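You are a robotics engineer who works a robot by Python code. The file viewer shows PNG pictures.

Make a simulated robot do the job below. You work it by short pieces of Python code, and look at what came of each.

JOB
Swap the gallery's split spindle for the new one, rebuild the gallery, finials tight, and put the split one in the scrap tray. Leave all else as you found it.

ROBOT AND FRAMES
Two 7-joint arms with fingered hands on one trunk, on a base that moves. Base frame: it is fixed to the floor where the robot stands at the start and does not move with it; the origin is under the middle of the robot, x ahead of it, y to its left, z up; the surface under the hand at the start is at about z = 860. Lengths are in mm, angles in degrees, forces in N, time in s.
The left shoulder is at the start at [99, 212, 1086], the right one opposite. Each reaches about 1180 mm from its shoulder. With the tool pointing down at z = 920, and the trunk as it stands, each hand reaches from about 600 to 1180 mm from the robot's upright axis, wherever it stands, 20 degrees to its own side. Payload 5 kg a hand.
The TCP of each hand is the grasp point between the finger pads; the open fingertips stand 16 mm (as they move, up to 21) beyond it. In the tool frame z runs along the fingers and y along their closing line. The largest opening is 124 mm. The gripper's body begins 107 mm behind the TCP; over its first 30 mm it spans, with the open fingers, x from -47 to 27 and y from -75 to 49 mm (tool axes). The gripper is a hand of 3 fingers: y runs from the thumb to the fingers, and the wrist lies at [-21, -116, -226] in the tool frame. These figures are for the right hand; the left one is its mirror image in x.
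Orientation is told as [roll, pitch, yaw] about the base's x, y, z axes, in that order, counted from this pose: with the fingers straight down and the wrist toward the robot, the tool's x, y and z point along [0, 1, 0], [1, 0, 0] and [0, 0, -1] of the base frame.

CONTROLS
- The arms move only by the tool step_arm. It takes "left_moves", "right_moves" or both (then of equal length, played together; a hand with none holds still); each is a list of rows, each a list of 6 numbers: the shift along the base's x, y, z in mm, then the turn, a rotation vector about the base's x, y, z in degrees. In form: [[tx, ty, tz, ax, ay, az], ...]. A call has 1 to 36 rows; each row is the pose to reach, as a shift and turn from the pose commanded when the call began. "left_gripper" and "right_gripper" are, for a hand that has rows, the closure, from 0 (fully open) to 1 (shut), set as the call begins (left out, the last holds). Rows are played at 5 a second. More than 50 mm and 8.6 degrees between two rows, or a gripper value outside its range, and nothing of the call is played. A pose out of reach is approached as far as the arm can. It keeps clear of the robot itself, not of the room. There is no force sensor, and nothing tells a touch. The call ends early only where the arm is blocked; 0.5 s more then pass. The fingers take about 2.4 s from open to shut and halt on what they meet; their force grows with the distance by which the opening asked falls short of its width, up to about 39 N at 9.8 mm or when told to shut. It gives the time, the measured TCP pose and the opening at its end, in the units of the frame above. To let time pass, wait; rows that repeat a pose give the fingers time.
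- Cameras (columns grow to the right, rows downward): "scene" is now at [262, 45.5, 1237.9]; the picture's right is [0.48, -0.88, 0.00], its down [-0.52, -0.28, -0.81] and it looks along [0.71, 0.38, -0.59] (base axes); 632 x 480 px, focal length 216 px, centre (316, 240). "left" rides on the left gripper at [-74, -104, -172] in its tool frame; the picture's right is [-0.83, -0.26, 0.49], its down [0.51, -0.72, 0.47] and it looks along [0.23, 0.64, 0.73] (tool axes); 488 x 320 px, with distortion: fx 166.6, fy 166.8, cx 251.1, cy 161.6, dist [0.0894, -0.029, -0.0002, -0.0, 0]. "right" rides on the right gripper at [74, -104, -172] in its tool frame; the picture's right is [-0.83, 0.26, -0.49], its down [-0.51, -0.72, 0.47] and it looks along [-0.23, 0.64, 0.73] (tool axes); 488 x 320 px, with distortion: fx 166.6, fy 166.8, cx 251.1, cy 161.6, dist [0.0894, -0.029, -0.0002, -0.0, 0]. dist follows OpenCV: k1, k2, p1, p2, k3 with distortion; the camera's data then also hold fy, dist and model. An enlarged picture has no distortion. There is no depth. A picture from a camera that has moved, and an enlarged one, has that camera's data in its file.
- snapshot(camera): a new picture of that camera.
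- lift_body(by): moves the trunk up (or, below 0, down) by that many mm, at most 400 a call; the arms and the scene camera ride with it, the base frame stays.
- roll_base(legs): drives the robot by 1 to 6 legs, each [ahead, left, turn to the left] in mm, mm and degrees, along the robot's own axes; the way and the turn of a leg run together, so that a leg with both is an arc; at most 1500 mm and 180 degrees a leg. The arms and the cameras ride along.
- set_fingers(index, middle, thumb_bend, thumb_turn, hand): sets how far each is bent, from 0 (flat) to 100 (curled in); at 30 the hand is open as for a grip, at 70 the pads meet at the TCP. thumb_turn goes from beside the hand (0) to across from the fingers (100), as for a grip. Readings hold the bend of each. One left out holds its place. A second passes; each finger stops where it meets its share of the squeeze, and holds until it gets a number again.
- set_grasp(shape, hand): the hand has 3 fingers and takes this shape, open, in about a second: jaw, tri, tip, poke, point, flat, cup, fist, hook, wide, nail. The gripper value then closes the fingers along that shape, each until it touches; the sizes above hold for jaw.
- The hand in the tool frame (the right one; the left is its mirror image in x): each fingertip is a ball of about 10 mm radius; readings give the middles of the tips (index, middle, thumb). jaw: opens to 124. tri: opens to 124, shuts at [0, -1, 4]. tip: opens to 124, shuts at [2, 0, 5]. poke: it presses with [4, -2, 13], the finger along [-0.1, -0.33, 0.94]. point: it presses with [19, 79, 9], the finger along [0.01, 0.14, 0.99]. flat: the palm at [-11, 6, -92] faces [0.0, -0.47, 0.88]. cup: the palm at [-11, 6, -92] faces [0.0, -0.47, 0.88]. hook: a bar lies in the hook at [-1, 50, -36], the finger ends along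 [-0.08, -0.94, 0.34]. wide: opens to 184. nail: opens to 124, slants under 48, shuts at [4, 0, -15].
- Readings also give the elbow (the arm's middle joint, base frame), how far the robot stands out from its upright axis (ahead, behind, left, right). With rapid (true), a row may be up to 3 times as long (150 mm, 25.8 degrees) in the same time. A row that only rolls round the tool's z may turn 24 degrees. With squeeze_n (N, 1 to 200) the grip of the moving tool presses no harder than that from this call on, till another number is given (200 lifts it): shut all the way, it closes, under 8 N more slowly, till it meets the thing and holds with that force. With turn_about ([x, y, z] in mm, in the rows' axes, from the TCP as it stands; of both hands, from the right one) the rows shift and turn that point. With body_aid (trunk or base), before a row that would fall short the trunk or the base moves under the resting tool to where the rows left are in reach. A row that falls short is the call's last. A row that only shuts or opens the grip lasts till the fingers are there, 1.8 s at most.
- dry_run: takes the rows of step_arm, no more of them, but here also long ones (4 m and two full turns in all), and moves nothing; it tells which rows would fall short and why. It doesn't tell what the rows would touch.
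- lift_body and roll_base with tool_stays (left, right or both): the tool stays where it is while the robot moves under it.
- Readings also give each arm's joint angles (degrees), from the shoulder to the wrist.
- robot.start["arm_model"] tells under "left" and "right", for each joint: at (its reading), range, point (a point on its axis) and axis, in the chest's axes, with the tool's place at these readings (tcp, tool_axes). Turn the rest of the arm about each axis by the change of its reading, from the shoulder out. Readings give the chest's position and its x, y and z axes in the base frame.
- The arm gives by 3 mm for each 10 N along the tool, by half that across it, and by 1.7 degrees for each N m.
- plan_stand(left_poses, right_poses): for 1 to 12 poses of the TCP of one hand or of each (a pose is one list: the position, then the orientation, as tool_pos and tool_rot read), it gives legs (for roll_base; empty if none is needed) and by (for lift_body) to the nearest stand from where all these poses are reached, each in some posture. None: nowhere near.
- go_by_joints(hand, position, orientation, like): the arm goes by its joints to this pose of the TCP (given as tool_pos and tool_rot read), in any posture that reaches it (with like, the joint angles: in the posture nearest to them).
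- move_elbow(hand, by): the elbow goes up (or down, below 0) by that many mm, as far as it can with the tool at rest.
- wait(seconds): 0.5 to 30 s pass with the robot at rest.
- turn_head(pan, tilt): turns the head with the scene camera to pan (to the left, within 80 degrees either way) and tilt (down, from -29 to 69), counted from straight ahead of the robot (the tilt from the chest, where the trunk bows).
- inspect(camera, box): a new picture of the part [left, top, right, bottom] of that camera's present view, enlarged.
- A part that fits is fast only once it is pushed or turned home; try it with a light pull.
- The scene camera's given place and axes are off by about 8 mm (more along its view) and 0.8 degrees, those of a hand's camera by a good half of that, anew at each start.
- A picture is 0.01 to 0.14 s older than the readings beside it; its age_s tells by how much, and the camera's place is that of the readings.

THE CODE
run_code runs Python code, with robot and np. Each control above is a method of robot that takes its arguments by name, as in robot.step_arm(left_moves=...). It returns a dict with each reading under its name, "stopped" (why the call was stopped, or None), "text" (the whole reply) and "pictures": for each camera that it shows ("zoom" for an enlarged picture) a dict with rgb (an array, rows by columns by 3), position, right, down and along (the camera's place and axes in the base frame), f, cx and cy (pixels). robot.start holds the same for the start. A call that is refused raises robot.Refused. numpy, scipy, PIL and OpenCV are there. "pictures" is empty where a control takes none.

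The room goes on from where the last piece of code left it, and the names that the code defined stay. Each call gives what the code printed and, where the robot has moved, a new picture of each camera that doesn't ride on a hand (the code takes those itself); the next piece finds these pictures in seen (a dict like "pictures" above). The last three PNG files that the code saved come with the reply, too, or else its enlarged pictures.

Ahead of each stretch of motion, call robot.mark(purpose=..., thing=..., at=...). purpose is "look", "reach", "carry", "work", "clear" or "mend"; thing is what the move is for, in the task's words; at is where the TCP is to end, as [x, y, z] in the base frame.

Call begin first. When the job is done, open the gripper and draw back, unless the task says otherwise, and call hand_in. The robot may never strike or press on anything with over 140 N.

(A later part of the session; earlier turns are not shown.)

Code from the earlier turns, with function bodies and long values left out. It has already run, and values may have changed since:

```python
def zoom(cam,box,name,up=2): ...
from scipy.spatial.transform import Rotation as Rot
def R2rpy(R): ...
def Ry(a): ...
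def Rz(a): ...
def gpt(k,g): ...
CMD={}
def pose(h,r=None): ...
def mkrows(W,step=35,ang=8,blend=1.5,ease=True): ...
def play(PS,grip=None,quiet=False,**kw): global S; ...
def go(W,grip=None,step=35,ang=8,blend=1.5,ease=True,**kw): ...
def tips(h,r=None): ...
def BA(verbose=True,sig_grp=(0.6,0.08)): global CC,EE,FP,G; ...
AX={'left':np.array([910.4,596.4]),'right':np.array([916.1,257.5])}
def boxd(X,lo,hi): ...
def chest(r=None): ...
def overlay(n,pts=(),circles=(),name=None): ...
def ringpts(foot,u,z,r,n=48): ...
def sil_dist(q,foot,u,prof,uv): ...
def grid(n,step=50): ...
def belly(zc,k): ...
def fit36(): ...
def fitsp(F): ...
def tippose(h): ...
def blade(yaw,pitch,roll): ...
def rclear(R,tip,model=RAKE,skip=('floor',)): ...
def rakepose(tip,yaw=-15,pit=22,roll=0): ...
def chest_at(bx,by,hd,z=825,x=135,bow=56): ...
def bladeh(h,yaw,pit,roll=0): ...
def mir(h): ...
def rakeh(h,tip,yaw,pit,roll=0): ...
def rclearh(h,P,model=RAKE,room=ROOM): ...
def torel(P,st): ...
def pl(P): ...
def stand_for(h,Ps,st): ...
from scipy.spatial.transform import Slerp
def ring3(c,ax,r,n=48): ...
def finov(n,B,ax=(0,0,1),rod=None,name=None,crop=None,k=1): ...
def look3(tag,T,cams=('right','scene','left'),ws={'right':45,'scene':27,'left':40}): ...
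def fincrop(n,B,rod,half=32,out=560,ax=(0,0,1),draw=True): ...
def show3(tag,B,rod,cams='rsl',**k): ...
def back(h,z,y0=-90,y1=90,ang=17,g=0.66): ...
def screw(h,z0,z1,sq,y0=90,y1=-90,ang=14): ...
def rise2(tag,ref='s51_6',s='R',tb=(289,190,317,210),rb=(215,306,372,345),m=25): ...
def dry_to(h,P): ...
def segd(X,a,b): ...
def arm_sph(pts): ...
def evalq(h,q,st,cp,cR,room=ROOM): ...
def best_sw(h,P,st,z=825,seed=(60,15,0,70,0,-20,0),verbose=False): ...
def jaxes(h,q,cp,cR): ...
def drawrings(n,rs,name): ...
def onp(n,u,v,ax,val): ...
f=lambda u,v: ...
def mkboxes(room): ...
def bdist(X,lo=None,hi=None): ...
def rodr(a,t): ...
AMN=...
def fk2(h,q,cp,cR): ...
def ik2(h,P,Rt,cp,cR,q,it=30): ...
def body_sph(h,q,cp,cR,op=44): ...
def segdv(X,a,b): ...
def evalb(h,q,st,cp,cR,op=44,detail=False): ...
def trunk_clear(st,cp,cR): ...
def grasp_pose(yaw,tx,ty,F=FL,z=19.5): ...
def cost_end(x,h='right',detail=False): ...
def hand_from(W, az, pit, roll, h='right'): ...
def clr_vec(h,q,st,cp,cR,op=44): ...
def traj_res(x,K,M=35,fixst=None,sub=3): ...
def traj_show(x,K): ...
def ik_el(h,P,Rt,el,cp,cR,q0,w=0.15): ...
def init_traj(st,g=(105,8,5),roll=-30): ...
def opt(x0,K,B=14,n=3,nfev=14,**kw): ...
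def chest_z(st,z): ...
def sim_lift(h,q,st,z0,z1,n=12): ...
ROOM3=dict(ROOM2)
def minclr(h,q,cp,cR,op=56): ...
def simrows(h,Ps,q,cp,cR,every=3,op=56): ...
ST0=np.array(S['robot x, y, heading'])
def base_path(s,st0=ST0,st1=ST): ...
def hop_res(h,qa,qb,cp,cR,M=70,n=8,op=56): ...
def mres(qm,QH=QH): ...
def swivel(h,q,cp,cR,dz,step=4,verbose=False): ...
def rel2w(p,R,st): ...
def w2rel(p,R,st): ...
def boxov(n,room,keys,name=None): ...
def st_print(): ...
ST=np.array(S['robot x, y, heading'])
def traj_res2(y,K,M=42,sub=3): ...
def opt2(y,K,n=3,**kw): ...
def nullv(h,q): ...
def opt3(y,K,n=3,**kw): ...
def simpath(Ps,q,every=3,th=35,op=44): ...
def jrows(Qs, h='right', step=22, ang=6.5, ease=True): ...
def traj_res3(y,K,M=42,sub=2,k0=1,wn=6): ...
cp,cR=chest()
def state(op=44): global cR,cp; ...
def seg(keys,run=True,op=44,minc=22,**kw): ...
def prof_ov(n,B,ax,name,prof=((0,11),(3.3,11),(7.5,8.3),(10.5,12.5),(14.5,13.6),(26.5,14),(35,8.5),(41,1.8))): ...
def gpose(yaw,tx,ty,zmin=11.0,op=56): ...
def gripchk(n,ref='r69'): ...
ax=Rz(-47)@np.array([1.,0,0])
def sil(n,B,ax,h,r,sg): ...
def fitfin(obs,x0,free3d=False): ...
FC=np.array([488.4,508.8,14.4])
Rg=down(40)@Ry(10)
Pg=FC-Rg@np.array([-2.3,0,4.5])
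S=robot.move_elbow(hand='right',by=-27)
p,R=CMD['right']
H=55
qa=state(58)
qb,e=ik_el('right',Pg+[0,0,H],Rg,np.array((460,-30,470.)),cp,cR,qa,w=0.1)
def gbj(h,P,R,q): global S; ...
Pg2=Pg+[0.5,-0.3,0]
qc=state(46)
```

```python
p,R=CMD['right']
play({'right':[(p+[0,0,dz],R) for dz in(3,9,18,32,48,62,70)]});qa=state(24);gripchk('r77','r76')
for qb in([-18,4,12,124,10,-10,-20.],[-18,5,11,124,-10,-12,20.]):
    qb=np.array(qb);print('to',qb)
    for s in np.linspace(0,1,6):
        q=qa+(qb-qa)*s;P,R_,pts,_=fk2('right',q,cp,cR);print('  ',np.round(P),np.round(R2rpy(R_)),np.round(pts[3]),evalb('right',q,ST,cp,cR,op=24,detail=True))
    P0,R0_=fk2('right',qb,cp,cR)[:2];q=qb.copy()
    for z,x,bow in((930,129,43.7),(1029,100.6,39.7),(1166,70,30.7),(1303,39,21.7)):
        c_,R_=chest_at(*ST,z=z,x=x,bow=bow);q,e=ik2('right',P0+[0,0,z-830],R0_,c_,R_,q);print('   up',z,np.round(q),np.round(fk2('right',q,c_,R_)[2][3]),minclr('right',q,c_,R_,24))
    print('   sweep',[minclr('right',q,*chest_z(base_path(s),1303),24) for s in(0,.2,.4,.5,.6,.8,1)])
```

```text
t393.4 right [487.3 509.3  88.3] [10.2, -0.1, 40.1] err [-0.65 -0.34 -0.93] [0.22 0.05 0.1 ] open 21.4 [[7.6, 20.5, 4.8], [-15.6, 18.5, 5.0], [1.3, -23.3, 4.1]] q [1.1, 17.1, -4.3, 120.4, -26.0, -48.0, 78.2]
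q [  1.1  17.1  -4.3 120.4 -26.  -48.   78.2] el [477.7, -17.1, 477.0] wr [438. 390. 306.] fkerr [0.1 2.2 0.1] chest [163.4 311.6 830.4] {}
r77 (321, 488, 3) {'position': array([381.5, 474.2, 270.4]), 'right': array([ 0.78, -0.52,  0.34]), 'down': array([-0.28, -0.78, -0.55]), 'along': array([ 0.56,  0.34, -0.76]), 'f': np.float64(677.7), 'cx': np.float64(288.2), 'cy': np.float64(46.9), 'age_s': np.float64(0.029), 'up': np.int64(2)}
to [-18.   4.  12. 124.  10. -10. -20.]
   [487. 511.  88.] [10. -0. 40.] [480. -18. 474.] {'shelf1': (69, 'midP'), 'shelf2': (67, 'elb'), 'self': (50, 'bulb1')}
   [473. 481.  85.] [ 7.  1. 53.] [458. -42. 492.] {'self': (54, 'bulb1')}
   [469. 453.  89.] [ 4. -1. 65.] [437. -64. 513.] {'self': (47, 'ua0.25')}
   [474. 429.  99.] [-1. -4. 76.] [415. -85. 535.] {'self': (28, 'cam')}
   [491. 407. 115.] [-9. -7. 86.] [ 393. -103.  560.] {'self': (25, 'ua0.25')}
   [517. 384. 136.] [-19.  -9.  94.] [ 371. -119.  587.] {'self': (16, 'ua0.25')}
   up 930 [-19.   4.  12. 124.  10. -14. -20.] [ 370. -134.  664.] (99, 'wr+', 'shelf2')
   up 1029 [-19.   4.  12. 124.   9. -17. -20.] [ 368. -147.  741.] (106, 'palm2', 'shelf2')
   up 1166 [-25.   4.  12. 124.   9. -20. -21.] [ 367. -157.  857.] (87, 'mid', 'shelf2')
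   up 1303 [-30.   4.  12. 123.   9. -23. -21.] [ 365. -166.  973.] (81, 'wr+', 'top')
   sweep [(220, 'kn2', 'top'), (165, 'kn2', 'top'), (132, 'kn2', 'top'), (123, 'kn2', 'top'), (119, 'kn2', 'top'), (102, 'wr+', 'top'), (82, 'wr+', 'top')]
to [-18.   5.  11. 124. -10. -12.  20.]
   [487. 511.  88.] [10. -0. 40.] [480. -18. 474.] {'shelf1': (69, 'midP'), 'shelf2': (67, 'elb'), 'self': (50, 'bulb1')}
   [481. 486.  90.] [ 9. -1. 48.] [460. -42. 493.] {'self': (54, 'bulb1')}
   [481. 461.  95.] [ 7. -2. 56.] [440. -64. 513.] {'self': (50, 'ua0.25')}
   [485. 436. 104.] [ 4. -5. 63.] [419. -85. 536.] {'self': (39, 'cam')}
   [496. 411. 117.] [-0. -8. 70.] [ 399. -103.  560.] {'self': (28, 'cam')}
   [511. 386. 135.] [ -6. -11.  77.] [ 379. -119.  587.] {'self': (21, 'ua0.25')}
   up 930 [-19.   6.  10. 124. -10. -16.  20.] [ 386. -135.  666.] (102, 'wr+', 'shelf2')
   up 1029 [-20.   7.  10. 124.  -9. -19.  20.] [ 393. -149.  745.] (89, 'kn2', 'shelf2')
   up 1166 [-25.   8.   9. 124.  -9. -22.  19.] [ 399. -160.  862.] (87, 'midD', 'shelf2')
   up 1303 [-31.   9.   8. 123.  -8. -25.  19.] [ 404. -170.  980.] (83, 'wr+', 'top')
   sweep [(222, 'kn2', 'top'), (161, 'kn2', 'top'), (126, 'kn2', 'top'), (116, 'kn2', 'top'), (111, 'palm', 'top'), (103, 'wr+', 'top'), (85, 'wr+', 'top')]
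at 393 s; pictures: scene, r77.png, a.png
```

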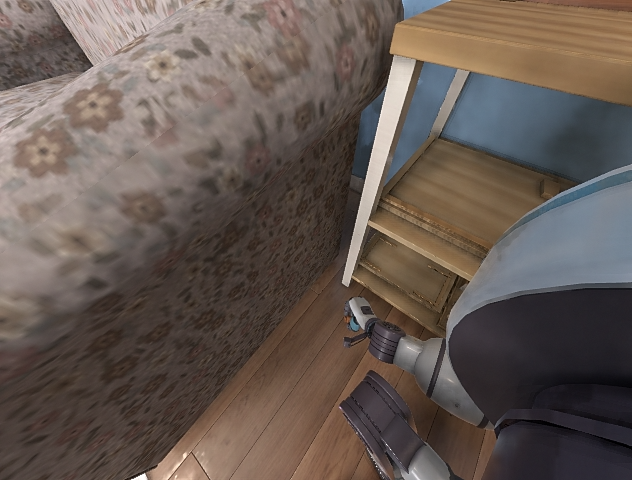

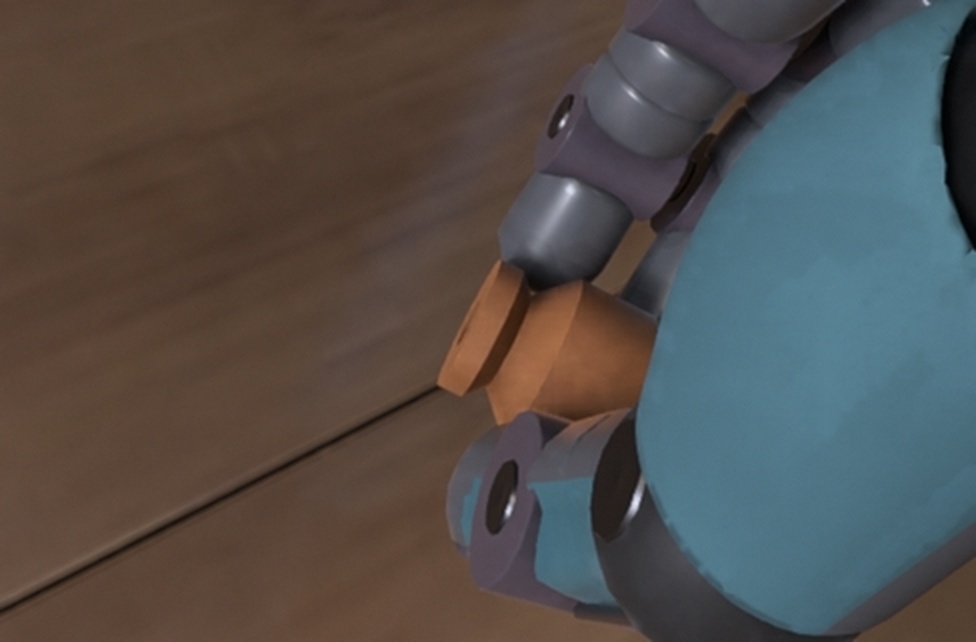

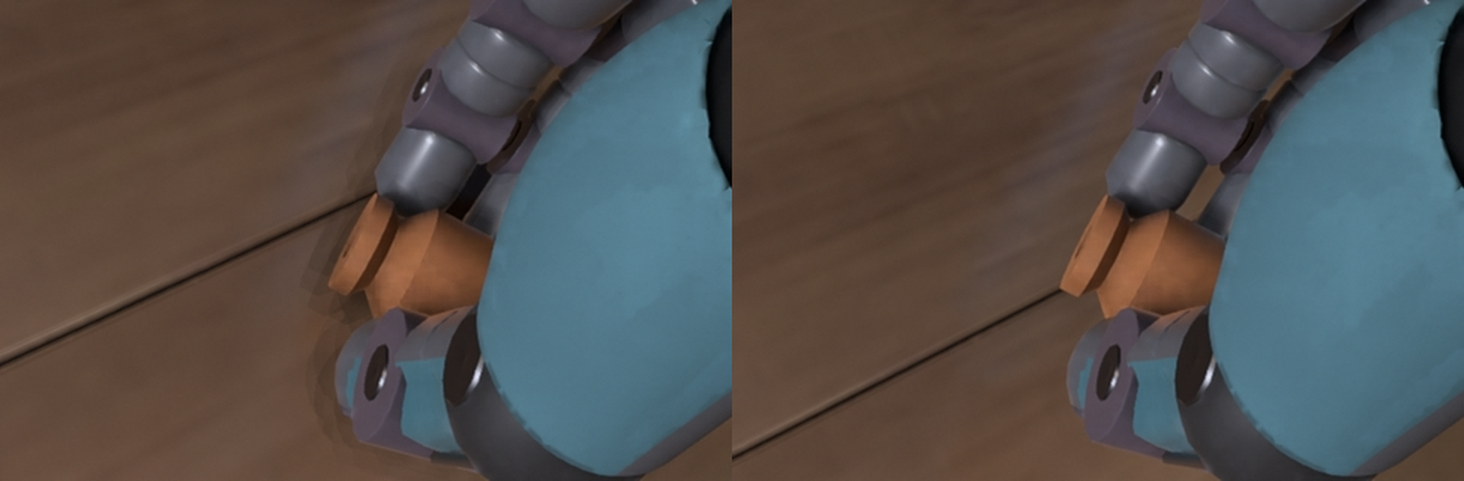

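```python
qb=np.array([-17,7,11,123,10,-10,-20.]);P,R=fk2('right',qb,cp,cR)[:2]
robot.mark(purpose='mend',thing='fallen left finial',at=[float(P[0]),float(P[1]),float(P[2]+473)])
gbj('right',P,R,qb);state(24)
assert not S['stopped'] and S['right_elbow'][0]<430
S=robot.lift_body(by=400);st_print();print(S['right_opening']);gripchk('r78','r76')
```

```text
None 3.0 [520.7, 395.2, 129.9] [-19.7, -9.4, 97.1]
q [-17.    7.3  10.8 123.    8.3  -9.9 -18.1] el [398.9, -115.9, 583.2] wr [483. 238. 327.] fkerr [-1.3 -1.6 -0.3] chest [163.7 309.9 829.6] {'self': (34, 'ua0.25')}
None t 402.0 [146.4, 153.8, 83.9] out [394.0, 363.0, 715.0, 408.0] chest [152.6, 214.6, 1220.6] bow 29.4 [-405.0, 158.0]
  left [-463.5, 538.5, 1070.0] [-0.4, 0.4, 103.8] el [-455.9, 90.0, 1003.2] q [-15.7, 48.3, 86.0, 131.4, 75.8, -96.7, 14.8] (206, 'idx', 'sofa')
  right [519.0, 395.3, 528.5] [-19.5, -9.5, 97.1] el [418.1, -163.8, 907.7] q [-25.2, 10.6, 9.0, 123.8, 2.0, -21.0, -10.4] (80, 'bulb2', 'top')
22.8
r78 (321, 488, 3) {'position': array([408.7, 255.2, 647.8]), 'right': array([0.6 , 0.21, 0.77]), 'down': array([ 0.71, -0.58, -0.39]), 'along': array([ 0.37,  0.78, -0.5 ]), 'f': np.float64(677.7), 'cx': np.float64(288.2), 'cy': np.float64(46.9), 'age_s': np.float64(0.019), 'up': np.int64(2)}
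at 402 s; pictures: scene, r78.png, a.png
```

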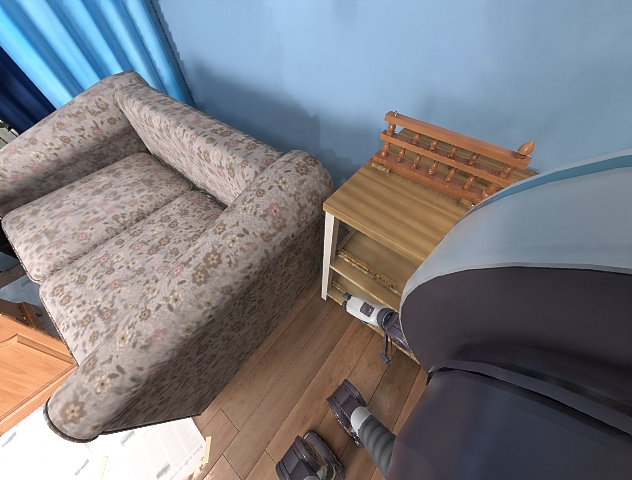

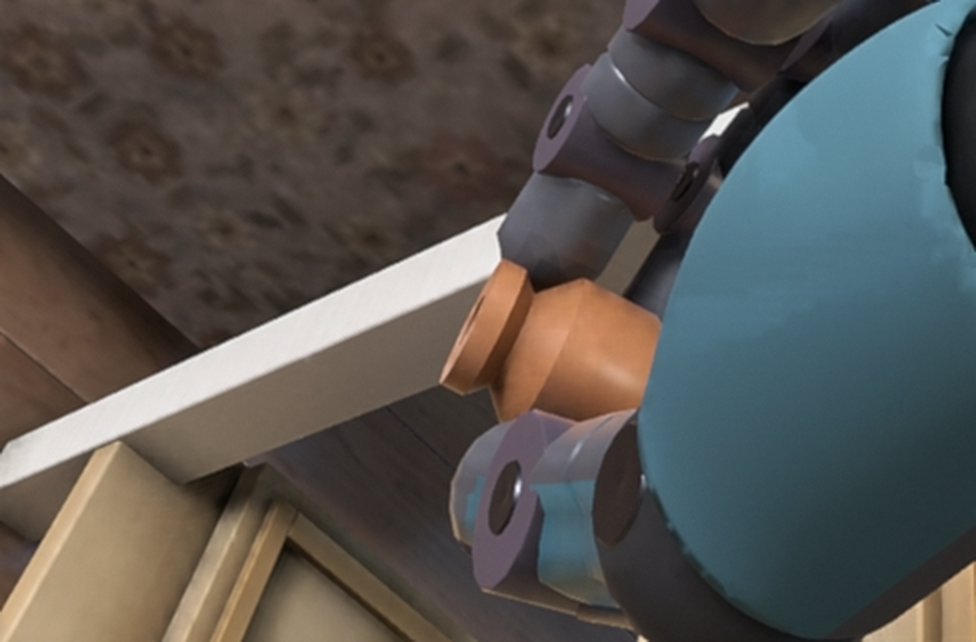

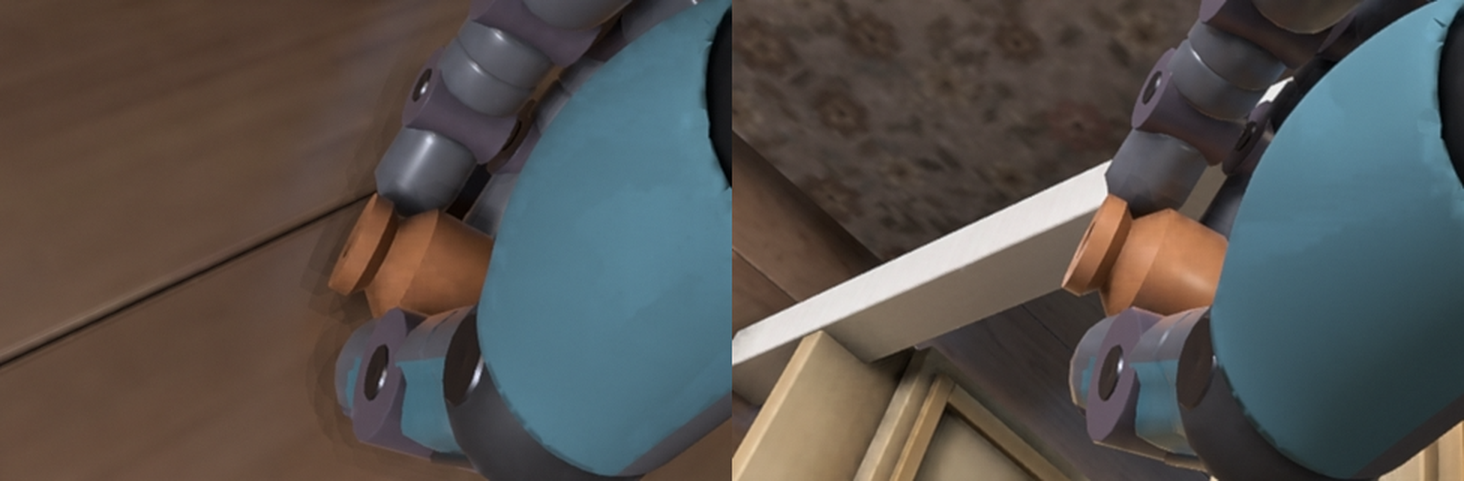

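```python
S=robot.lift_body(by=79);st_print()
b=np.array(S['robot x, y, heading']);q=np.array(S['right_joint angles']);ql=np.array(S['left_joint angles'])
sw=[(minclr('right',q,*chest_z(base_path(s,b,ST0),1303),24),minclr('left',ql,*chest_z(base_path(s,b,ST0),1303),58)) for s in np.linspace(0,1,9)];print(min(x[0] for x in sw),min(x[1] for x in sw))
assert min(x[0] for x in sw)[0]>50 and min(x[1] for x in sw)[0]>50
robot.mark(purpose='mend',thing='fallen left finial',at=[398,-15,608])
S=robot.roll_base(legs=[base_path(None,b,ST0)]);st_print()
S=robot.turn_head(pan=0,tilt=40);gripchk('r79','r76')
zoom('scene',[215,200,365,290],'s79');overlay('s79',pts=[gpt(k,G) for k in('finR','topLft','topRft')]+[np.r_[AX['left'],1036.6]])
```

```text
None t 403.6 [146.4, 153.8, 83.9] out [394.0, 369.0, 715.0, 416.0] chest [150.2, 191.0, 1301.8] bow 21.9 [-484.0, 79.0]
  left [-463.2, 537.4, 1147.8] [-0.3, 0.1, 103.8] el [-453.7, 124.3, 1044.9] q [-10.6, 48.5, 78.4, 130.8, 70.4, -103.2, 13.5] (265, 'idx', 'sofa')
  right [517.9, 393.4, 607.9] [-19.5, -9.0, 97.2] el [435.0, -167.9, 982.4] q [-30.0, 12.5, 7.6, 122.8, -1.0, -23.2, -6.4] (68, 'bulb2', 'top')
(67, 'bulb2', 'top') (44, 'elb', 'sofa')
Traceback (most recent call last):
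  File "code168", line 4, in <module>
    assert min(x[0] for x in sw)[0]>50 and min(x[1] for x in sw)[0]>50
           ^^^^^^^^^^^^^^^^^^^^^^^^^^^^^^^^^^^^^^^^^^^^^^^^^^^^^^^^^^^
AssertionError
at 404 s; pictures: scene
```

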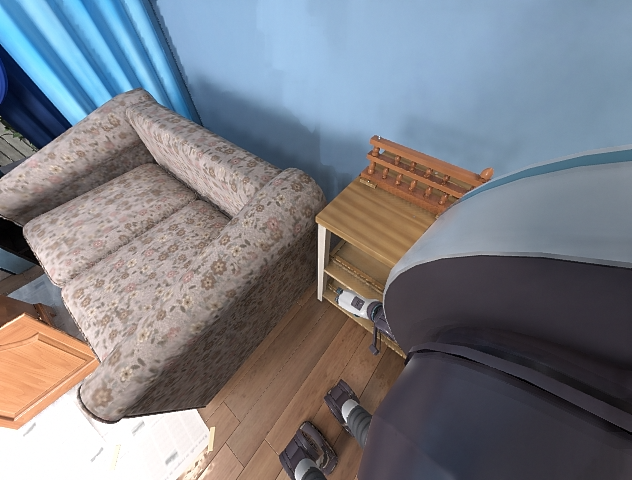

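```python
S=robot.move_elbow(hand='left',by=110);ql=np.array(S['left_joint angles']);print(S['stopped'],S['left_elbow'],ql)
sw=[minclr('left',ql,*chest_z(base_path(s,b,ST0),1303),58) for s in np.linspace(0,1,9)];print(min(sw));assert min(sw)[0]>70
robot.mark(purpose='mend',thing='fallen left finial',at=[398,-15,608])
S=robot.roll_base(legs=[base_path(None,b,ST0)]);st_print()
S=robot.turn_head(pan=0,tilt=40);gripchk('r79','r76')
zoom('scene',[215,200,365,290],'s79');overlay('s79',pts=[gpt(k,G) for k in('finR','topLft','topRft')]+[np.r_[AX['left'],1036.6]])
```

```text
None [-476.7, 40.7, 1151.6] [-36.8  50.5  88.4 130.8  77.3 -85.7  18.6]
(148, 'elb', 'sofa')
None t 409.8 [118.7, 334.0, -0.0] out [394.0, 368.0, 721.0, 415.0] chest [155.8, 331.9, 1304.7] bow 21.5 [-486.0, 77.0]
  left [435.0, 979.5, 1149.1] [-0.2, 0.3, 20.0] el [-62.9, 936.4, 1149.4] q [-36.7, 50.5, 88.4, 130.8, 77.3, -85.7, 18.5] (149, 'elb', 'sofa')
  right [396.3, -12.5, 608.6] [-19.6, -9.2, 13.3] el [-171.9, 13.3, 982.0] q [-30.1, 12.5, 7.5, 122.4, -1.1, -22.8, -6.4] (210, 'kn2', 'top')
r79 (321, 488, 3) {'position': array([244.9,  81.2, 726.3]), 'right': array([ 0.28, -0.57,  0.77]), 'down': array([-0.5 , -0.77, -0.39]), 'along': array([ 0.82, -0.28, -0.5 ]), 'f': np.float64(677.7), 'cx': np.float64(288.2), 'cy': np.float64(46.9), 'age_s': np.float64(0.029), 'up': np.int64(2)}
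s79 (480, 632, 3) {'position': array([ 320.2,  331.6, 1459.8]), 'right': array([-0., -1.,  0.]), 'down': array([-0.64,  0.  , -0.77]), 'along': array([ 0.77, -0.  , -0.64]), 'f': np.float64(911.9), 'cx': np.float64(425.5), 'cy': np.float64(218.9), 'age_s': np.float64(0.028), 'up': np.int64(2)}
at 411 s; pictures: scene, a.png, s79.png, s79o.png
```

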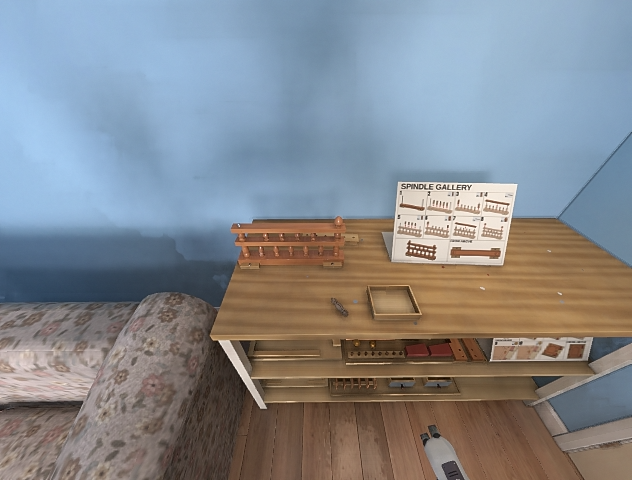

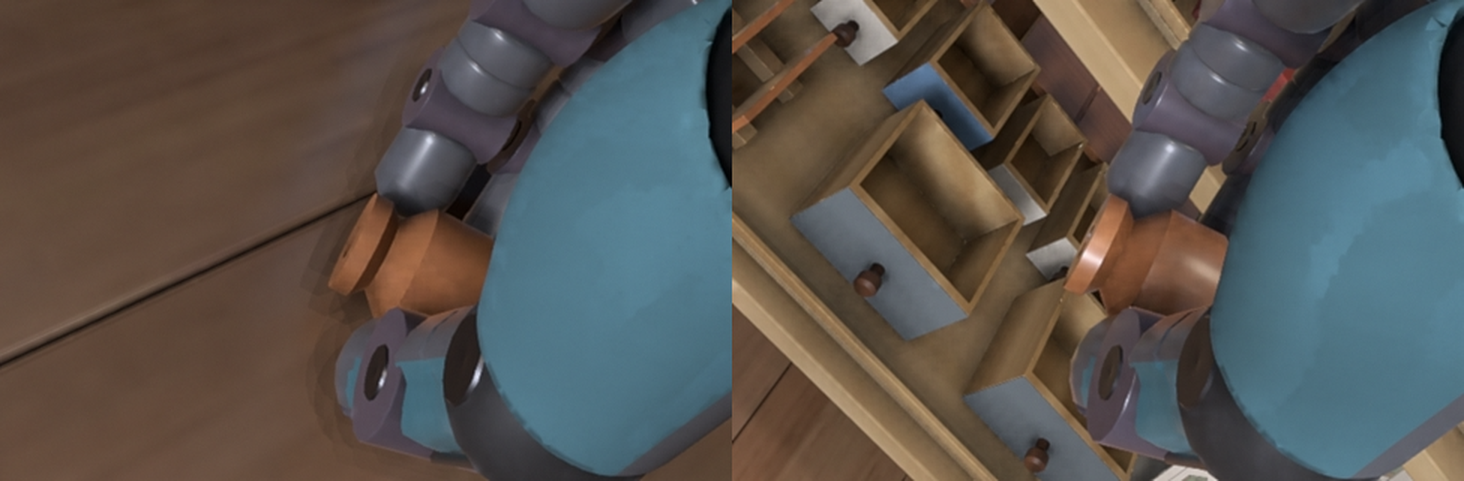

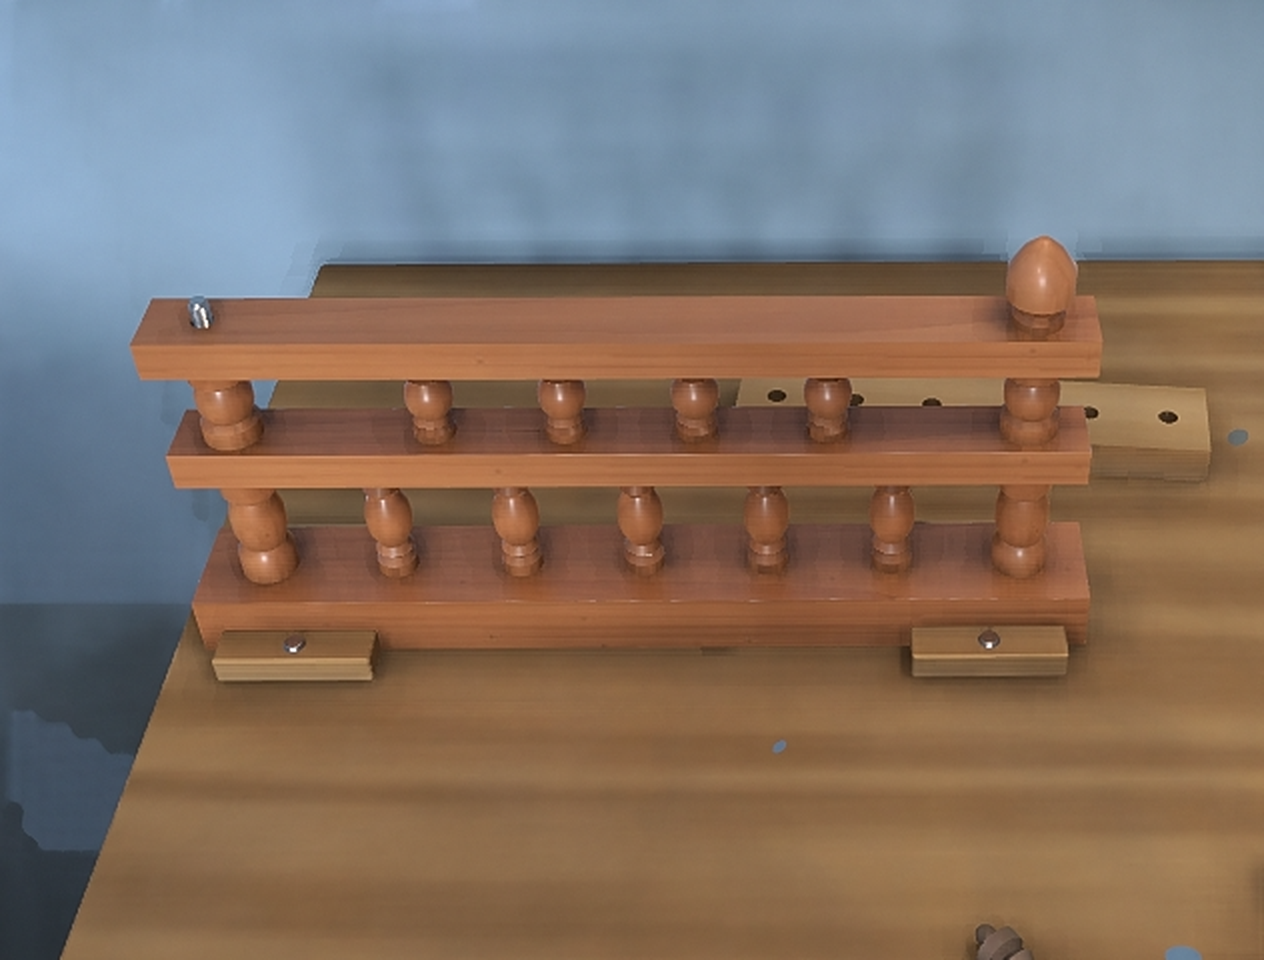

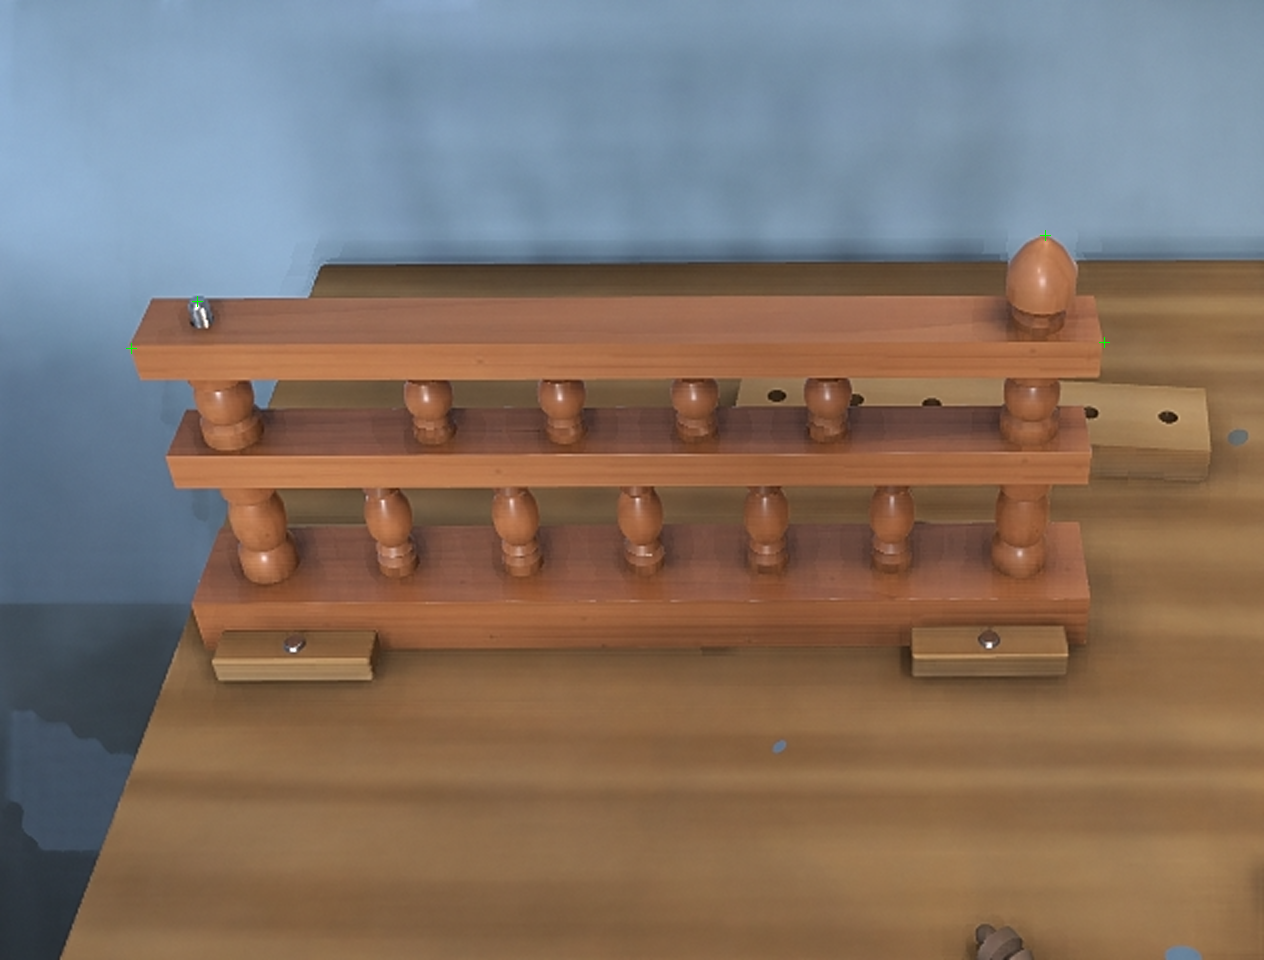

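```python
import time
for h in('left','right'): CMD[h]=pose(h)
cp,cR=chest();ST=np.array(S['robot x, y, heading'])
BN,BLO,BHI=mkboxes(ROOM3);FLR=BN.index('floor')
q0=np.array(S['right_joint angles'])
P,R,pts,axs=fk2('right',q0,cp,cR);print(P,pts.round(),AMN['right']['rg'])
FC=np.array([-2.3,-1,4.5]);FA=np.array([-np.cos(np.radians(10)),0,-np.sin(np.radians(10))])
RC=np.array([[0,0,1.],[0,1,0],[-1,0,0]])  # columns: x=-z, y=+y, z=+x
print(RC[:,0],RC[:,1],RC[:,2],np.linalg.det(RC))
def camdown(yaw,pit=10): return Rz(yaw)@Ry(pit)@RC
print(camdown(0)@FA)
def fpose(B,yaw,pit=10):
    R=camdown(yaw,pit);return (np.array(B,float)+[0,0,20.5]-R@FC,R)
for yaw in(-15,0,15,30,45):
    P,R=fpose([911,596.4,1040],yaw)
    for seed in([30,20,20,90,0,0,-80],[30,50,50,90,-40,0,-80]):
        q,e=ik2('right',P,R,cp,cR,seed,it=200);print(yaw,q.round(),round(e,2),fk2('right',q,cp,cR)[2][3].round(),minclr('right',q,cp,cR,22))
print(robot.start['text'][:1500])
```

```text
[397.66 -13.12 609.08] [[ 174.  204. 1297.]
 [ 174.  120. 1297.]
 [  65.   89. 1210.]
 [-169.   12.  980.]
 [ -46.    4.  902.]
 [ 239.    7.  807.]
 [ 281.    1.  772.]] [[ -66.  170.]
 [ -23.  147.]
 [-147.  147.]
 [   2.  144.]
 [-164.  164.]
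 [-115.  115.]
 [-172.  172.]]
[ 0.  0. -1.] [0. 1. 0.] [1. 0. 0.] 1.0
[-0.  0.  1.]
-15 [ 43. -21. -35.  95. -25. -45. -67.] 0.0 [360. 310. 898.] (-23, 'thb', 'gal')
-15 [ 51. -11. -45.  95. -25. -51. -50.] 0.0 [428. 236. 907.] (-23, 'thb', 'gal')
0 [ 45. -14. -34.  99.   3. -44. -84.] 0.02 [387. 252. 888.] (-23, 'thb', 'gal')
0 [ 56.  -1. -47.  99.  -2. -44. -59.] 0.0 [463. 158. 916.] (-23, 'thb', 'gal')
15 [ 57.   3. -44.  99.  29. -38. -83.] 0.0 [473. 121. 922.] (-23, 'idx', 'gal')
15 [ 64.   9. -54.  99.  24. -34. -67.] 0.04 [515.  70. 963.] (-23, 'idx', 'gal')
30 [ 76.  18. -65.  94.  64. -21. -91.] 0.0 [ 563.    4. 1041.] (-25, 'idx', 'gal')
30 [-59. 144.  64. 111. -84. -10.  93.] 60.0 [ 576. -137. 1352.] (38, 'thb', 'gal')
45 [ 120.   15. -125.   86.   64.   29.  -52.] 0.0 [ 643.   27. 1344.] (-24, 'idx', 'gal')
45 [ -65.  147.   70.  103. -142.  -13.  143.] 60.0 [ 592. -115. 1307.] (16, 'thb', 'gal')
time_s: 0.0
left_tool_pos: [445.8, 498.7, 1051.2]
left_tool_rot: [0.0, 0.1, 0.0]
left_opening: 123.5
left_shape: jaw
left_bend: [30.0, 30.0, 30.0, 97.0]
left_fingertips: [[-8.7, 70.6, 3.5], [15.2, 70.5, 4.6], [0.0, -72.1, 2.3]]
left_joint angles: [18.9, 69.3, 64.4, 133.5, 86.9, -104.2, 25.2]
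left_elbow: [72.9, 671.7, 950.7]
right_tool_pos: [677.6, 79.0, 1073.9]
right_tool_rot: [0.0, 0.0, 0.0]
right_opening: 123.5
right_shape: jaw
right_bend: [30.0, 30.0, 30.0, 97.0]
right_fingertips: [[9.0, 70.7, 4.4], [-16.6, 71.5, 5.3], [0.6, -72.3, 1.3]]
right_joint angles: [124.0, 18.1, -59.9, 111.6, 58.2, -115.2, 76.2]
right_elbow: [564.5, -330.7, 1087.1]
trunk travel left (down, up): [-275.0, 288.0]
robot x, y, heading: [1.1, 2.9, -0.3]
stands out: [774.0, 297.0, 754.0, 414.0]
chest position: [83.1, -0.1, 1096.4]
chest axes: [[0.8074, 0.0, -0.59], [0.0, 1.0, 0.0], [0.59, 0.0, 0.8074]]
head pan, tilt: [28.4, 36.3]
at 411 s; pictures: none, as the robot has not moved
```

```python
TOR=(np.array([-100,334-150,300.]),np.array([320,334+150,1400.]))
def chk(h,q,op=22,skipgal=False):
    n,X,r,pts=body_sph(h,q,cp,cR,op);D=bdist(X)-r[:,None]
    i,j=np.unravel_index(D.argmin(),D.shape)
    t=[(boxd(x,*TOR)-rr,nn) for nn,x,rr in zip(n,X,r) if not nn.startswith('ua')]
    tm=min(t)
    return (round(D.min()),n[i],BN[j]),(round(tm[0]),tm[1]),round(np.linalg.norm(pts[5]-pts[1]))
from scipy.interpolate import CubicSpline
Pe,Re=fpose([911,596.4,1052],8)
qe,e=ik2('right',Pe,Re,cp,cR,[58,3,-46,99,12,-40,-70],it=200);print(qe.round(),Pe)
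def jpath(vias,n=24):
    Q=np.array(vias,float);d=np.r_[0,np.cumsum(np.linalg.norm(np.diff(Q,axis=0),axis=1))];cs=CubicSpline(d/d[-1],Q,bc_type='natural');return cs(np.linspace(0,1,n))
for v in([[ -8,14,-20,138,-5,0,-25],[25,14,-45,138,-5,-5,-50]],):
    for q in jpath([q0]+v+[qe]):
        P,R,pts,_=fk2('right',q,cp,cR);print(q.round().astype(int),P.round().astype(int),R[:,2].round(2),pts[3].round().astype(int),chk('right',q))
```

```text
[ 58.   2. -46. 100.  14. -41. -69.] [ 906.08  596.72 1071.02]
[-30  12   8 122  -1 -23  -6] [398 -13 609] [ 0.22 -0.29 -0.93] [-169   12  980] ((211, 'kn2', 'top'), (75, 'cam'), 507)
[-27  13   4 125  -2 -19  -9] [454  40 651] [ 0.39 -0.24 -0.89] [-153   12  964] ((152, 'midP', 'top'), (41, 'cam'), 489)
[-24  13   0 128  -2 -14 -11] [501  93 702] [ 0.54 -0.19 -0.82] [-136   13  948] ((89, 'midP', 'top'), (8, 'cam'), 471)
[-22  13  -4 130  -3 -10 -14] [538 143 758] [ 0.67 -0.12 -0.73] [-118   14  932] ((44, 'midP', 'top'), (-21, 'cam'), 453)
[-18  13  -9 133  -4  -7 -17] [566 190 817] [ 0.78 -0.06 -0.62] [-97  14 916] ((14, 'mid', 'top'), (0, 'wr-'), 437)
[-15  14 -13 135  -4  -4 -19] [585 232 878] [ 0.87 -0.   -0.5 ] [-74  15 901] ((20, 'idx', 'top'), (-15, 'wr-'), 421)
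[-11  14 -17 137  -5  -1 -22] [597 271 937] [ 0.93  0.05 -0.37] [-48  16 885] ((50, 'thb', 'top'), (-21, 'bulb1'), 407)
[ -7  14 -21 138  -5   0 -26] [602 307 993] [ 0.96  0.1  -0.25] [-19  16 871] ((85, 'thb', 'tray'), (-39, 'bulb1'), 396)
[ -2  14 -25 140  -6   1 -29] [ 603  340 1045] [ 0.98  0.14 -0.12] [ 15  17 857] ((134, 'thb', 'tray'), (-56, 'bulb1'), 386)
[  3  15 -30 140  -6   2 -33] [ 601  370 1090] [ 0.98  0.18 -0.01] [ 52  17 845] ((181, 'thbI', 'tray'), (-71, 'bulb1'), 380)
[  8  15 -34 141  -6   1 -37] [ 597  398 1128] [0.97 0.21 0.08] [ 91  18 836] ((190, 'cam', 'top'), (-66, 'bulb2'), 377)
[ 13  15 -37 141  -6   0 -41] [ 594  424 1158] [0.96 0.24 0.17] [131  20 830] ((191, 'cam', 'top'), (-79, 'bulb2'), 378)
[ 18  15 -41 140  -6  -2 -45] [ 593  449 1180] [0.94 0.26 0.23] [171  23 828] ((190, 'cam', 'top'), (-60, 'bulb2'), 383)
[ 23  14 -44 139  -5  -4 -48] [ 597  474 1193] [0.92 0.28 0.27] [210  26 828] ((187, 'cam', 'top'), (-45, 'bulb3'), 392)
[ 27  14 -46 137  -5  -6 -52] [ 608  497 1198] [0.91 0.3  0.29] [246  32 831] ((180, 'cam', 'top'), (-19, 'bulb3'), 406)
[ 31  13 -48 134  -3  -9 -54] [ 625  519 1196] [0.91 0.31 0.29] [280  39 836] ((166, 'bulb2', 'top'), (1, 'fa'), 424)
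[ 35  12 -49 131  -2 -13 -57] [ 650  539 1188] [0.91 0.31 0.27] [311  47 843] ((148, 'bulb2', 'top'), (22, 'fa2'), 446)
[ 39  11 -49 128   0 -16 -59] [ 681  556 1177] [0.92 0.31 0.24] [340  57 852] ((130, 'bulb2', 'top'), (29, 'fa2'), 471)
[ 43  10 -49 124   2 -20 -61] [ 716  571 1162] [0.94 0.3  0.19] [367  68 861] ((115, 'bulb2', 'top'), (43, 'elb'), 498)
[ 46   8 -49 119   4 -24 -63] [ 755  582 1145] [0.95 0.28 0.14] [392  80 872] ((103, 'bulb2', 'top'), (45, 'elb'), 527)
[ 49   7 -49 115   6 -28 -64] [ 795  590 1127] [0.97 0.25 0.07] [416  92 884] ((82, 'thb', 'gal'), (51, 'elb'), 557)
[ 52   5 -48 110   9 -32 -66] [ 835  595 1108] [ 0.98  0.22 -0.01] [437 105 896] ((41, 'thb', 'gal'), (59, 'elb'), 588)
[ 55   3 -47 105  11 -37 -67] [ 872  597 1089] [ 0.98  0.18 -0.09] [458 119 910] ((4, 'idx', 'gal'), (71, 'elb'), 619)
[ 58   2 -46 100  14 -41 -69] [ 906  597 1071] [ 0.98  0.14 -0.17] [477 133 926] ((-18, 'idx', 'gal'), (83, 'elb'), 648)
at 411 s; pictures: none, as the robot has not moved
```

```python
from scipy.optimize import minimize
ROOM5=dict(ROOM3);ROOM5['gal']=([884,222,860],[943,629,1026]);ROOM5['rfin']=([900,241,1024],[932,273,1068]);ROOM5['rod']=([905,590,1024],[917,602,1037]);ROOM5['tray']=([655,15,860],[775,168,895]);ROOM5['split']=([655,222,860],[745,295,884])
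BN,BLO,BHI=mkboxes(ROOM5);FLR=BN.index('floor')
TLO,THI=TOR
def cl_all(h,q,op=22):
    n,X,r,pts=body_sph(h,q,cp,cR,op);D=(bdist(X)-r[:,None]).min()
    Xt=X[:-4];dt=(np.linalg.norm(np.maximum(0,np.maximum(TLO-Xt,Xt-THI)),axis=1)-r[:-4]).min()
    return D,dt,np.linalg.norm(pts[5]-pts[1])
Ph,Rh=fpose([880,585,1085],8)
qh,e=ik2('right',Ph,Rh,cp,cR,qe,it=200)
rg=AMN['right']['rg']
def cost(x,ret=False):
    V=x.reshape(-1,7);Q=jpath([q0]+list(V)+[qh],30);c=0;Pp=None;L=0;A=0
    for k,q in enumerate(Q):
        D,dt,ws=cl_all('right',q);s=k/29
        need=70 if s<.85 else 45
        c+=max(0,need-D)**2*.05+max(0,55-dt)**2*.05+max(0,380-ws)**2*.05+(np.maximum(0,q-rg[:,1]+6)**2+np.maximum(0,rg[:,0]+6-q)**2).sum()
        P,R,_,_=fk2('right',q,cp,cR)
        if Pp is not None: L+=np.linalg.norm(P-Pp);A+=np.degrees(np.linalg.norm(Rot.from_matrix(R@Rp.T).as_rotvec()))
        Pp,Rp=P,R
    J=np.linalg.norm(np.diff(Q,axis=0),axis=1).sum()
    if ret: return Q,L,A,J,c
    return c+L*.1+A*.5+J*.6
x0=np.array([[-20,45,0,132,0,-20,-20],[30,45,-40,130,0,-30,-50]],float).ravel()
t=time.time();res=minimize(cost,x0,method='Powell',options=dict(maxfev=2500,xtol=.05,ftol=1e-3));print(time.time()-t,res.fun,res.x.reshape(-1,7).round())
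Q,L,A,J,c=cost(res.x,True);print(L,A,J,c)
for q in Q[::2]:
    P,R,pts,_=fk2('right',q,cp,cR);print(q.round().astype(int),P.round().astype(int),R[:,2].round(2),pts[3].round().astype(int),chk('right',q))
```

```text
42.80131411552429 1150.9588290456463 [[-50.  83. -19.  94.  26.  -4. -42.]
 [ 30.  44. -40. 131.   1. -29. -52.]]
2066.2399296826725 201.16989061452873 271.788650808047 680.6767002852866
[-30  12   8 122  -1 -23  -6] [398 -13 609] [ 0.22 -0.29 -0.93] [-169   12  980] ((211, 'kn2', 'top'), (75, 'cam'), 507)
[-39  30   2 113   7 -17 -15] [260 -65 529] [ 0.08 -0.34 -0.94] [-165 -123 1061] ((316, 'midP', 'shelf2'), (163, 'cam'), 568)
[-46  47  -3 105  14 -12 -23] [ 130 -156  500] [-0.03 -0.41 -0.91] [-114 -229 1140] ((440, 'midP', 'shelf2'), (257, 'kn1'), 620)
[-51  62  -8  98  20  -8 -30] [  52 -260  510] [-0.07 -0.5  -0.86] [ -35 -299 1196] ((485, 'idx', 'floor'), (352, 'kn1'), 659)
[-54  74 -13  94  24  -5 -36] [  39 -343  533] [-0.04 -0.56 -0.83] [  45 -337 1227] ((488, 'bulb1', 'top'), (426, 'kn2'), 682)
[-51  81 -18  93  26  -4 -41] [  75 -376  546] [ 0.04 -0.56 -0.83] [ 105 -351 1240] ((444, 'bulb1', 'top'), (453, 'elb'), 684)
[-44  84 -22  97  24  -5 -44] [ 145 -345  547] [ 0.16 -0.51 -0.84] [ 131 -354 1241] ((399, 'bulb1', 'top'), (426, 'kn2'), 664)
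[-32  82 -26 104  20  -8 -46] [ 247 -254  547] [ 0.33 -0.41 -0.85] [ 128 -352 1223] ((341, 'wr+', 'top'), (343, 'kn2'), 623)
[-17  76 -30 113  14 -12 -47] [ 381 -122  577] [ 0.55 -0.28 -0.79] [ 117 -341 1176] ((244, 'mid', 'shelf2'), (223, 'kn2'), 569)
[ -1  68 -34 121   9 -17 -48] [530  22 663] [ 0.76 -0.15 -0.63] [ 126 -315 1100] ((148, 'palm2', 'top'), (159, 'kn1'), 514)
[ 15  57 -37 128   4 -23 -49] [656 152 798] [ 0.92 -0.05 -0.39] [ 172 -269 1017] ((-2, 'midP', 'top'), (136, 'wr-'), 470)
[ 29  45 -39 131   1 -29 -51] [739 253 937] [ 0.99 -0.01 -0.16] [ 249 -203  950] ((32, 'idx', 'split'), (122, 'bulb1'), 451)
[ 40  33 -41 128   2 -34 -55] [ 795  334 1029] [ 1.    0.   -0.06] [ 331 -120  912] ((70, 'cam', 'split'), (120, 'bulb2'), 469)
[ 48  21 -43 121   5 -40 -60] [ 840  420 1073] [ 1.    0.03 -0.06] [401 -26 900] ((45, 'idx', 'gal'), (137, 'fa2'), 516)
[ 54   8 -45 112  10 -45 -65] [ 870  525 1094] [ 0.99  0.09 -0.13] [454  76 910] ((50, 'idx', 'gal'), (90, 'elb'), 577)
at 411 s; pictures: none, as the robot has not moved
```

```python
R0_=CMD['right'][1];sl=Slerp([0,1],Rot.from_matrix([R0_,Rh]));print(np.degrees(Rot.from_matrix(Rh@R0_.T).magnitude()))
def Rs(s,yaw=0,pit=0): return Rz(yaw)@Ry(pit)@sl(s).as_matrix()
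def simr(h,Ps,q,every=2,op=22):
    for i,(P,R) in enumerate(Ps):
        q,e=ik2(h,P,R,cp,cR,q)
        if i%every==every-1 or i==len(Ps)-1: print(i,np.round(q).astype(int),round(e,1),np.round(P).astype(int),'el',np.round(fk2(h,q,cp,cR)[2][3]).astype(int),chk(h,q,op))
    return q
Wa=[(np.array([470,-70,750.]),Rs(.2)),(np.array([520,-70,900.]),Rs(.45)),(np.array([640,90,1020.]),Rs(.7)),(np.array([790,420,1085.]),Rs(.95)),(Ph,Rh)]
PSa=mkrows({'right':Wa},step=42,ang=7)['right'];print(len(PSa));qa=simr('right',PSa,q0)
```

```text
96.78061538434997
29
1 [-31  18   9 126   0 -22  -7] 0.0 [418 -30 651] el [-166  -30  994] ((178, 'midP', 'top'), (99, 'cam'), 482)
3 [-33  26  12 131   3 -21  -7] 0.0 [453 -56 719] el [-153  -98 1023] ((117, 'midP', 'top'), (140, 'cam'), 448)
5 [-37  34  17 136   5 -18  -8] 0.0 [483 -69 792] el [-138 -158 1062] ((87, 'midP', 'top'), (174, 'cam'), 415)
7 [-41  42  23 140   6 -14 -10] 0.0 [510 -67 866] el [-118 -209 1107] ((69, 'mid', 'top'), (201, 'cam'), 384)
9 [-39  48  25 144   5 -14 -11] 0.0 [545 -36 924] el [ -81 -244 1118] ((71, 'idx', 'top'), (197, 'cam'), 357)
11 [-23  41  19 144  44 -21 -58] 16.1 [586  18 966] el [ -48 -205 1023] ((70, 'idx', 'tray'), (185, 'cam'), 357)
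13 [ -6  29  15 144  56 -38 -80] 23.2 [ 627   76 1005] el [  17 -122  914] ((83, 'thb', 'tray'), (168, 'bulb1'), 357)
15 [  6  24   5 144  47 -46 -80] 21.4 [ 664  142 1030] el [ 96 -76 867] ((108, 'thb', 'tray'), (119, 'bulb1'), 357)
17 [ 16  18  -6 144  34 -53 -78] 6.1 [ 697  215 1045] el [164 -25 840] ((133, 'thb', 'tray'), (62, 'bulb2'), 357)
19 [ 24  13 -16 140  27 -56 -79] 0.0 [ 730  287 1059] el [226  21 831] ((142, 'mid', 'gal'), (42, 'bulb2'), 382)
21 [ 31   9 -23 134  23 -57 -82] 0.0 [ 763  360 1073] el [283  62 834] ((115, 'thb', 'gal'), (35, 'fa2'), 425)
23 [ 37   4 -28 127  21 -56 -84] 0.0 [ 797  433 1086] el [334 103 845] ((90, 'idx', 'gal'), (0, 'elb'), 477)
25 [ 43  -2 -32 118  18 -54 -85] 0.0 [ 834  505 1095] el [374 154 862] ((68, 'idx', 'gal'), (-20, 'elb'), 536)
27 [ 47  -7 -34 109  16 -51 -86] 0.0 [ 868  571 1102] el [408 198 886] ((57, 'idx', 'rod'), (6, 'elb'), 596)
28 [ 49  -8 -35 106  15 -51 -86] 0.0 [ 875  585 1104] el [415 207 891] ((55, 'idx', 'rod'), (13, 'elb'), 609)
at 411 s; pictures: none, as the robot has not moved
```

```python
def evalW(W,q=None,h='right',op=22,step=42,ang=7):
    Ps=mkrows({h:W},step=step,ang=ang)[h];q=q0.copy() if q is None else q;out=[]
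    for P,R in Ps:
        q,e=ik2(h,P,R,cp,cR,q,it=12);D,dt,ws=cl_all(h,q,op);out.append((e,D,dt,ws,q[3]))
    o=np.array(out);return len(Ps),o[:,0].max().round(1),o[:-4,1].min().round(),o[:,2].min().round(),o[:,3].min().round(),q.round(),fk2(h,q,cp,cR)[2][3].round()
import itertools
t=time.time()
for y1,s1,yw,yf in itertools.product((-90,-170),(.45,.6),(0,-25),(8,16)):
    Ph,Rh=fpose([880,585,1085],yf);sl=Slerp([0,1],Rot.from_matrix([R0_,Rh]))
    W=[(np.array([480,y1*.7,750.]),Rs(s1*.5,yw*.5)),(np.array([540,y1,900.]),Rs(s1,yw)),(np.array([720,y1+130,1030.]),Rs(s1+.22,yw*.7)),(np.array([820,380,1095.]),Rs(.95,yw*.2)),(Ph,Rh)]
    print(y1,s1,yw,yf,evalW(W))
print(time.time()-t)
```

```text
-90 0.45 0 8 (30, np.float64(0.0), np.float64(49.0), np.float64(82.0), np.float64(379.0), array([ 70.,  12., -61., 106.,   8., -44., -43.]), array([543.,  51., 999.]))
-90 0.45 0 16 (30, np.float64(0.0), np.float64(51.0), np.float64(83.0), np.float64(393.0), array([ 77.,  18., -66., 106.,  17., -35., -43.]), array([ 565.,    8., 1043.]))
-90 0.45 -25 8 (30, np.float64(21.5), np.float64(36.0), np.float64(1.0), np.float64(358.0), array([ 50.,  -6., -37., 106.,  15., -50., -83.]), array([425., 193., 895.]))
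-90 0.45 -25 16 (30, np.float64(8.3), np.float64(45.0), np.float64(79.0), np.float64(355.0), array([ 66.,  11., -53., 106.,  25., -39., -64.]), array([520.,  56., 971.]))
-90 0.6 0 8 (30, np.float64(0.0), np.float64(53.0), np.float64(83.0), np.float64(408.0), array([ 73.,  13., -63., 106.,   7., -44., -39.]), array([ 553.,   42., 1013.]))
-90 0.6 0 16 (31, np.float64(0.0), np.float64(53.0), np.float64(83.0), np.float64(428.0), array([ 82.,  19., -72., 106.,  13., -33., -34.]), array([ 581.,   -6., 1076.]))
-90 0.6 -25 8 (30, np.float64(0.0), np.float64(45.0), np.float64(79.0), np.float64(357.0), array([ 67.,  10., -57., 106.,   9., -44., -49.]), array([527.,  67., 977.]))
-90 0.6 -25 16 (30, np.float64(0.0), np.float64(46.0), np.float64(80.0), np.float64(370.0), array([ 74.,  16., -63., 106.,  20., -36., -49.]), array([ 554.,   18., 1023.]))
-170 0.45 0 8 (32, np.float64(0.0), np.float64(50.0), np.float64(86.0), np.float64(410.0), array([ 73.,  13., -63., 106.,   7., -44., -39.]), array([ 553.,   42., 1014.]))
-170 0.45 0 16 (32, np.float64(0.0), np.float64(51.0), np.float64(87.0), np.float64(428.0), array([ 79.,  18., -69., 106.,  16., -34., -39.]), array([ 573.,    1., 1058.]))
-170 0.45 -25 8 (32, np.float64(0.0), np.float64(45.0), np.float64(83.0), np.float64(374.0), array([ 68.,  11., -58., 106.,   9., -44., -47.]), array([533.,  61., 984.]))
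-170 0.45 -25 16 (32, np.float64(0.0), np.float64(46.0), np.float64(84.0), np.float64(384.0), array([ 74.,  16., -63., 106.,  19., -36., -49.]), array([ 555.,   17., 1025.]))
-170 0.6 0 8 (32, np.float64(0.0), np.float64(51.0), np.float64(87.0), np.float64(423.0), array([ 73.,  14., -64., 106.,   6., -43., -38.]), array([ 556.,   39., 1018.]))
-170 0.6 0 16 (33, np.float64(0.0), np.float64(54.0), np.float64(87.0), np.float64(444.0), array([ 80.,  19., -71., 106.,  14., -33., -36.]), array([ 578.,   -3., 1069.]))
-170 0.6 -25 8 (32, np.float64(0.0), np.float64(46.0), np.float64(84.0), np.float64(394.0), array([ 69.,  12., -60., 106.,   8., -44., -45.]), array([539.,  55., 992.]))
-170 0.6 -25 16 (32, np.float64(0.0), np.float64(47.0), np.float64(84.0), np.float64(410.0), array([ 76.,  17., -66., 106.,  18., -35., -45.]), array([ 563.,   10., 1039.]))
1.9644246101379395
at 411 s; pictures: none, as the robot has not moved
```

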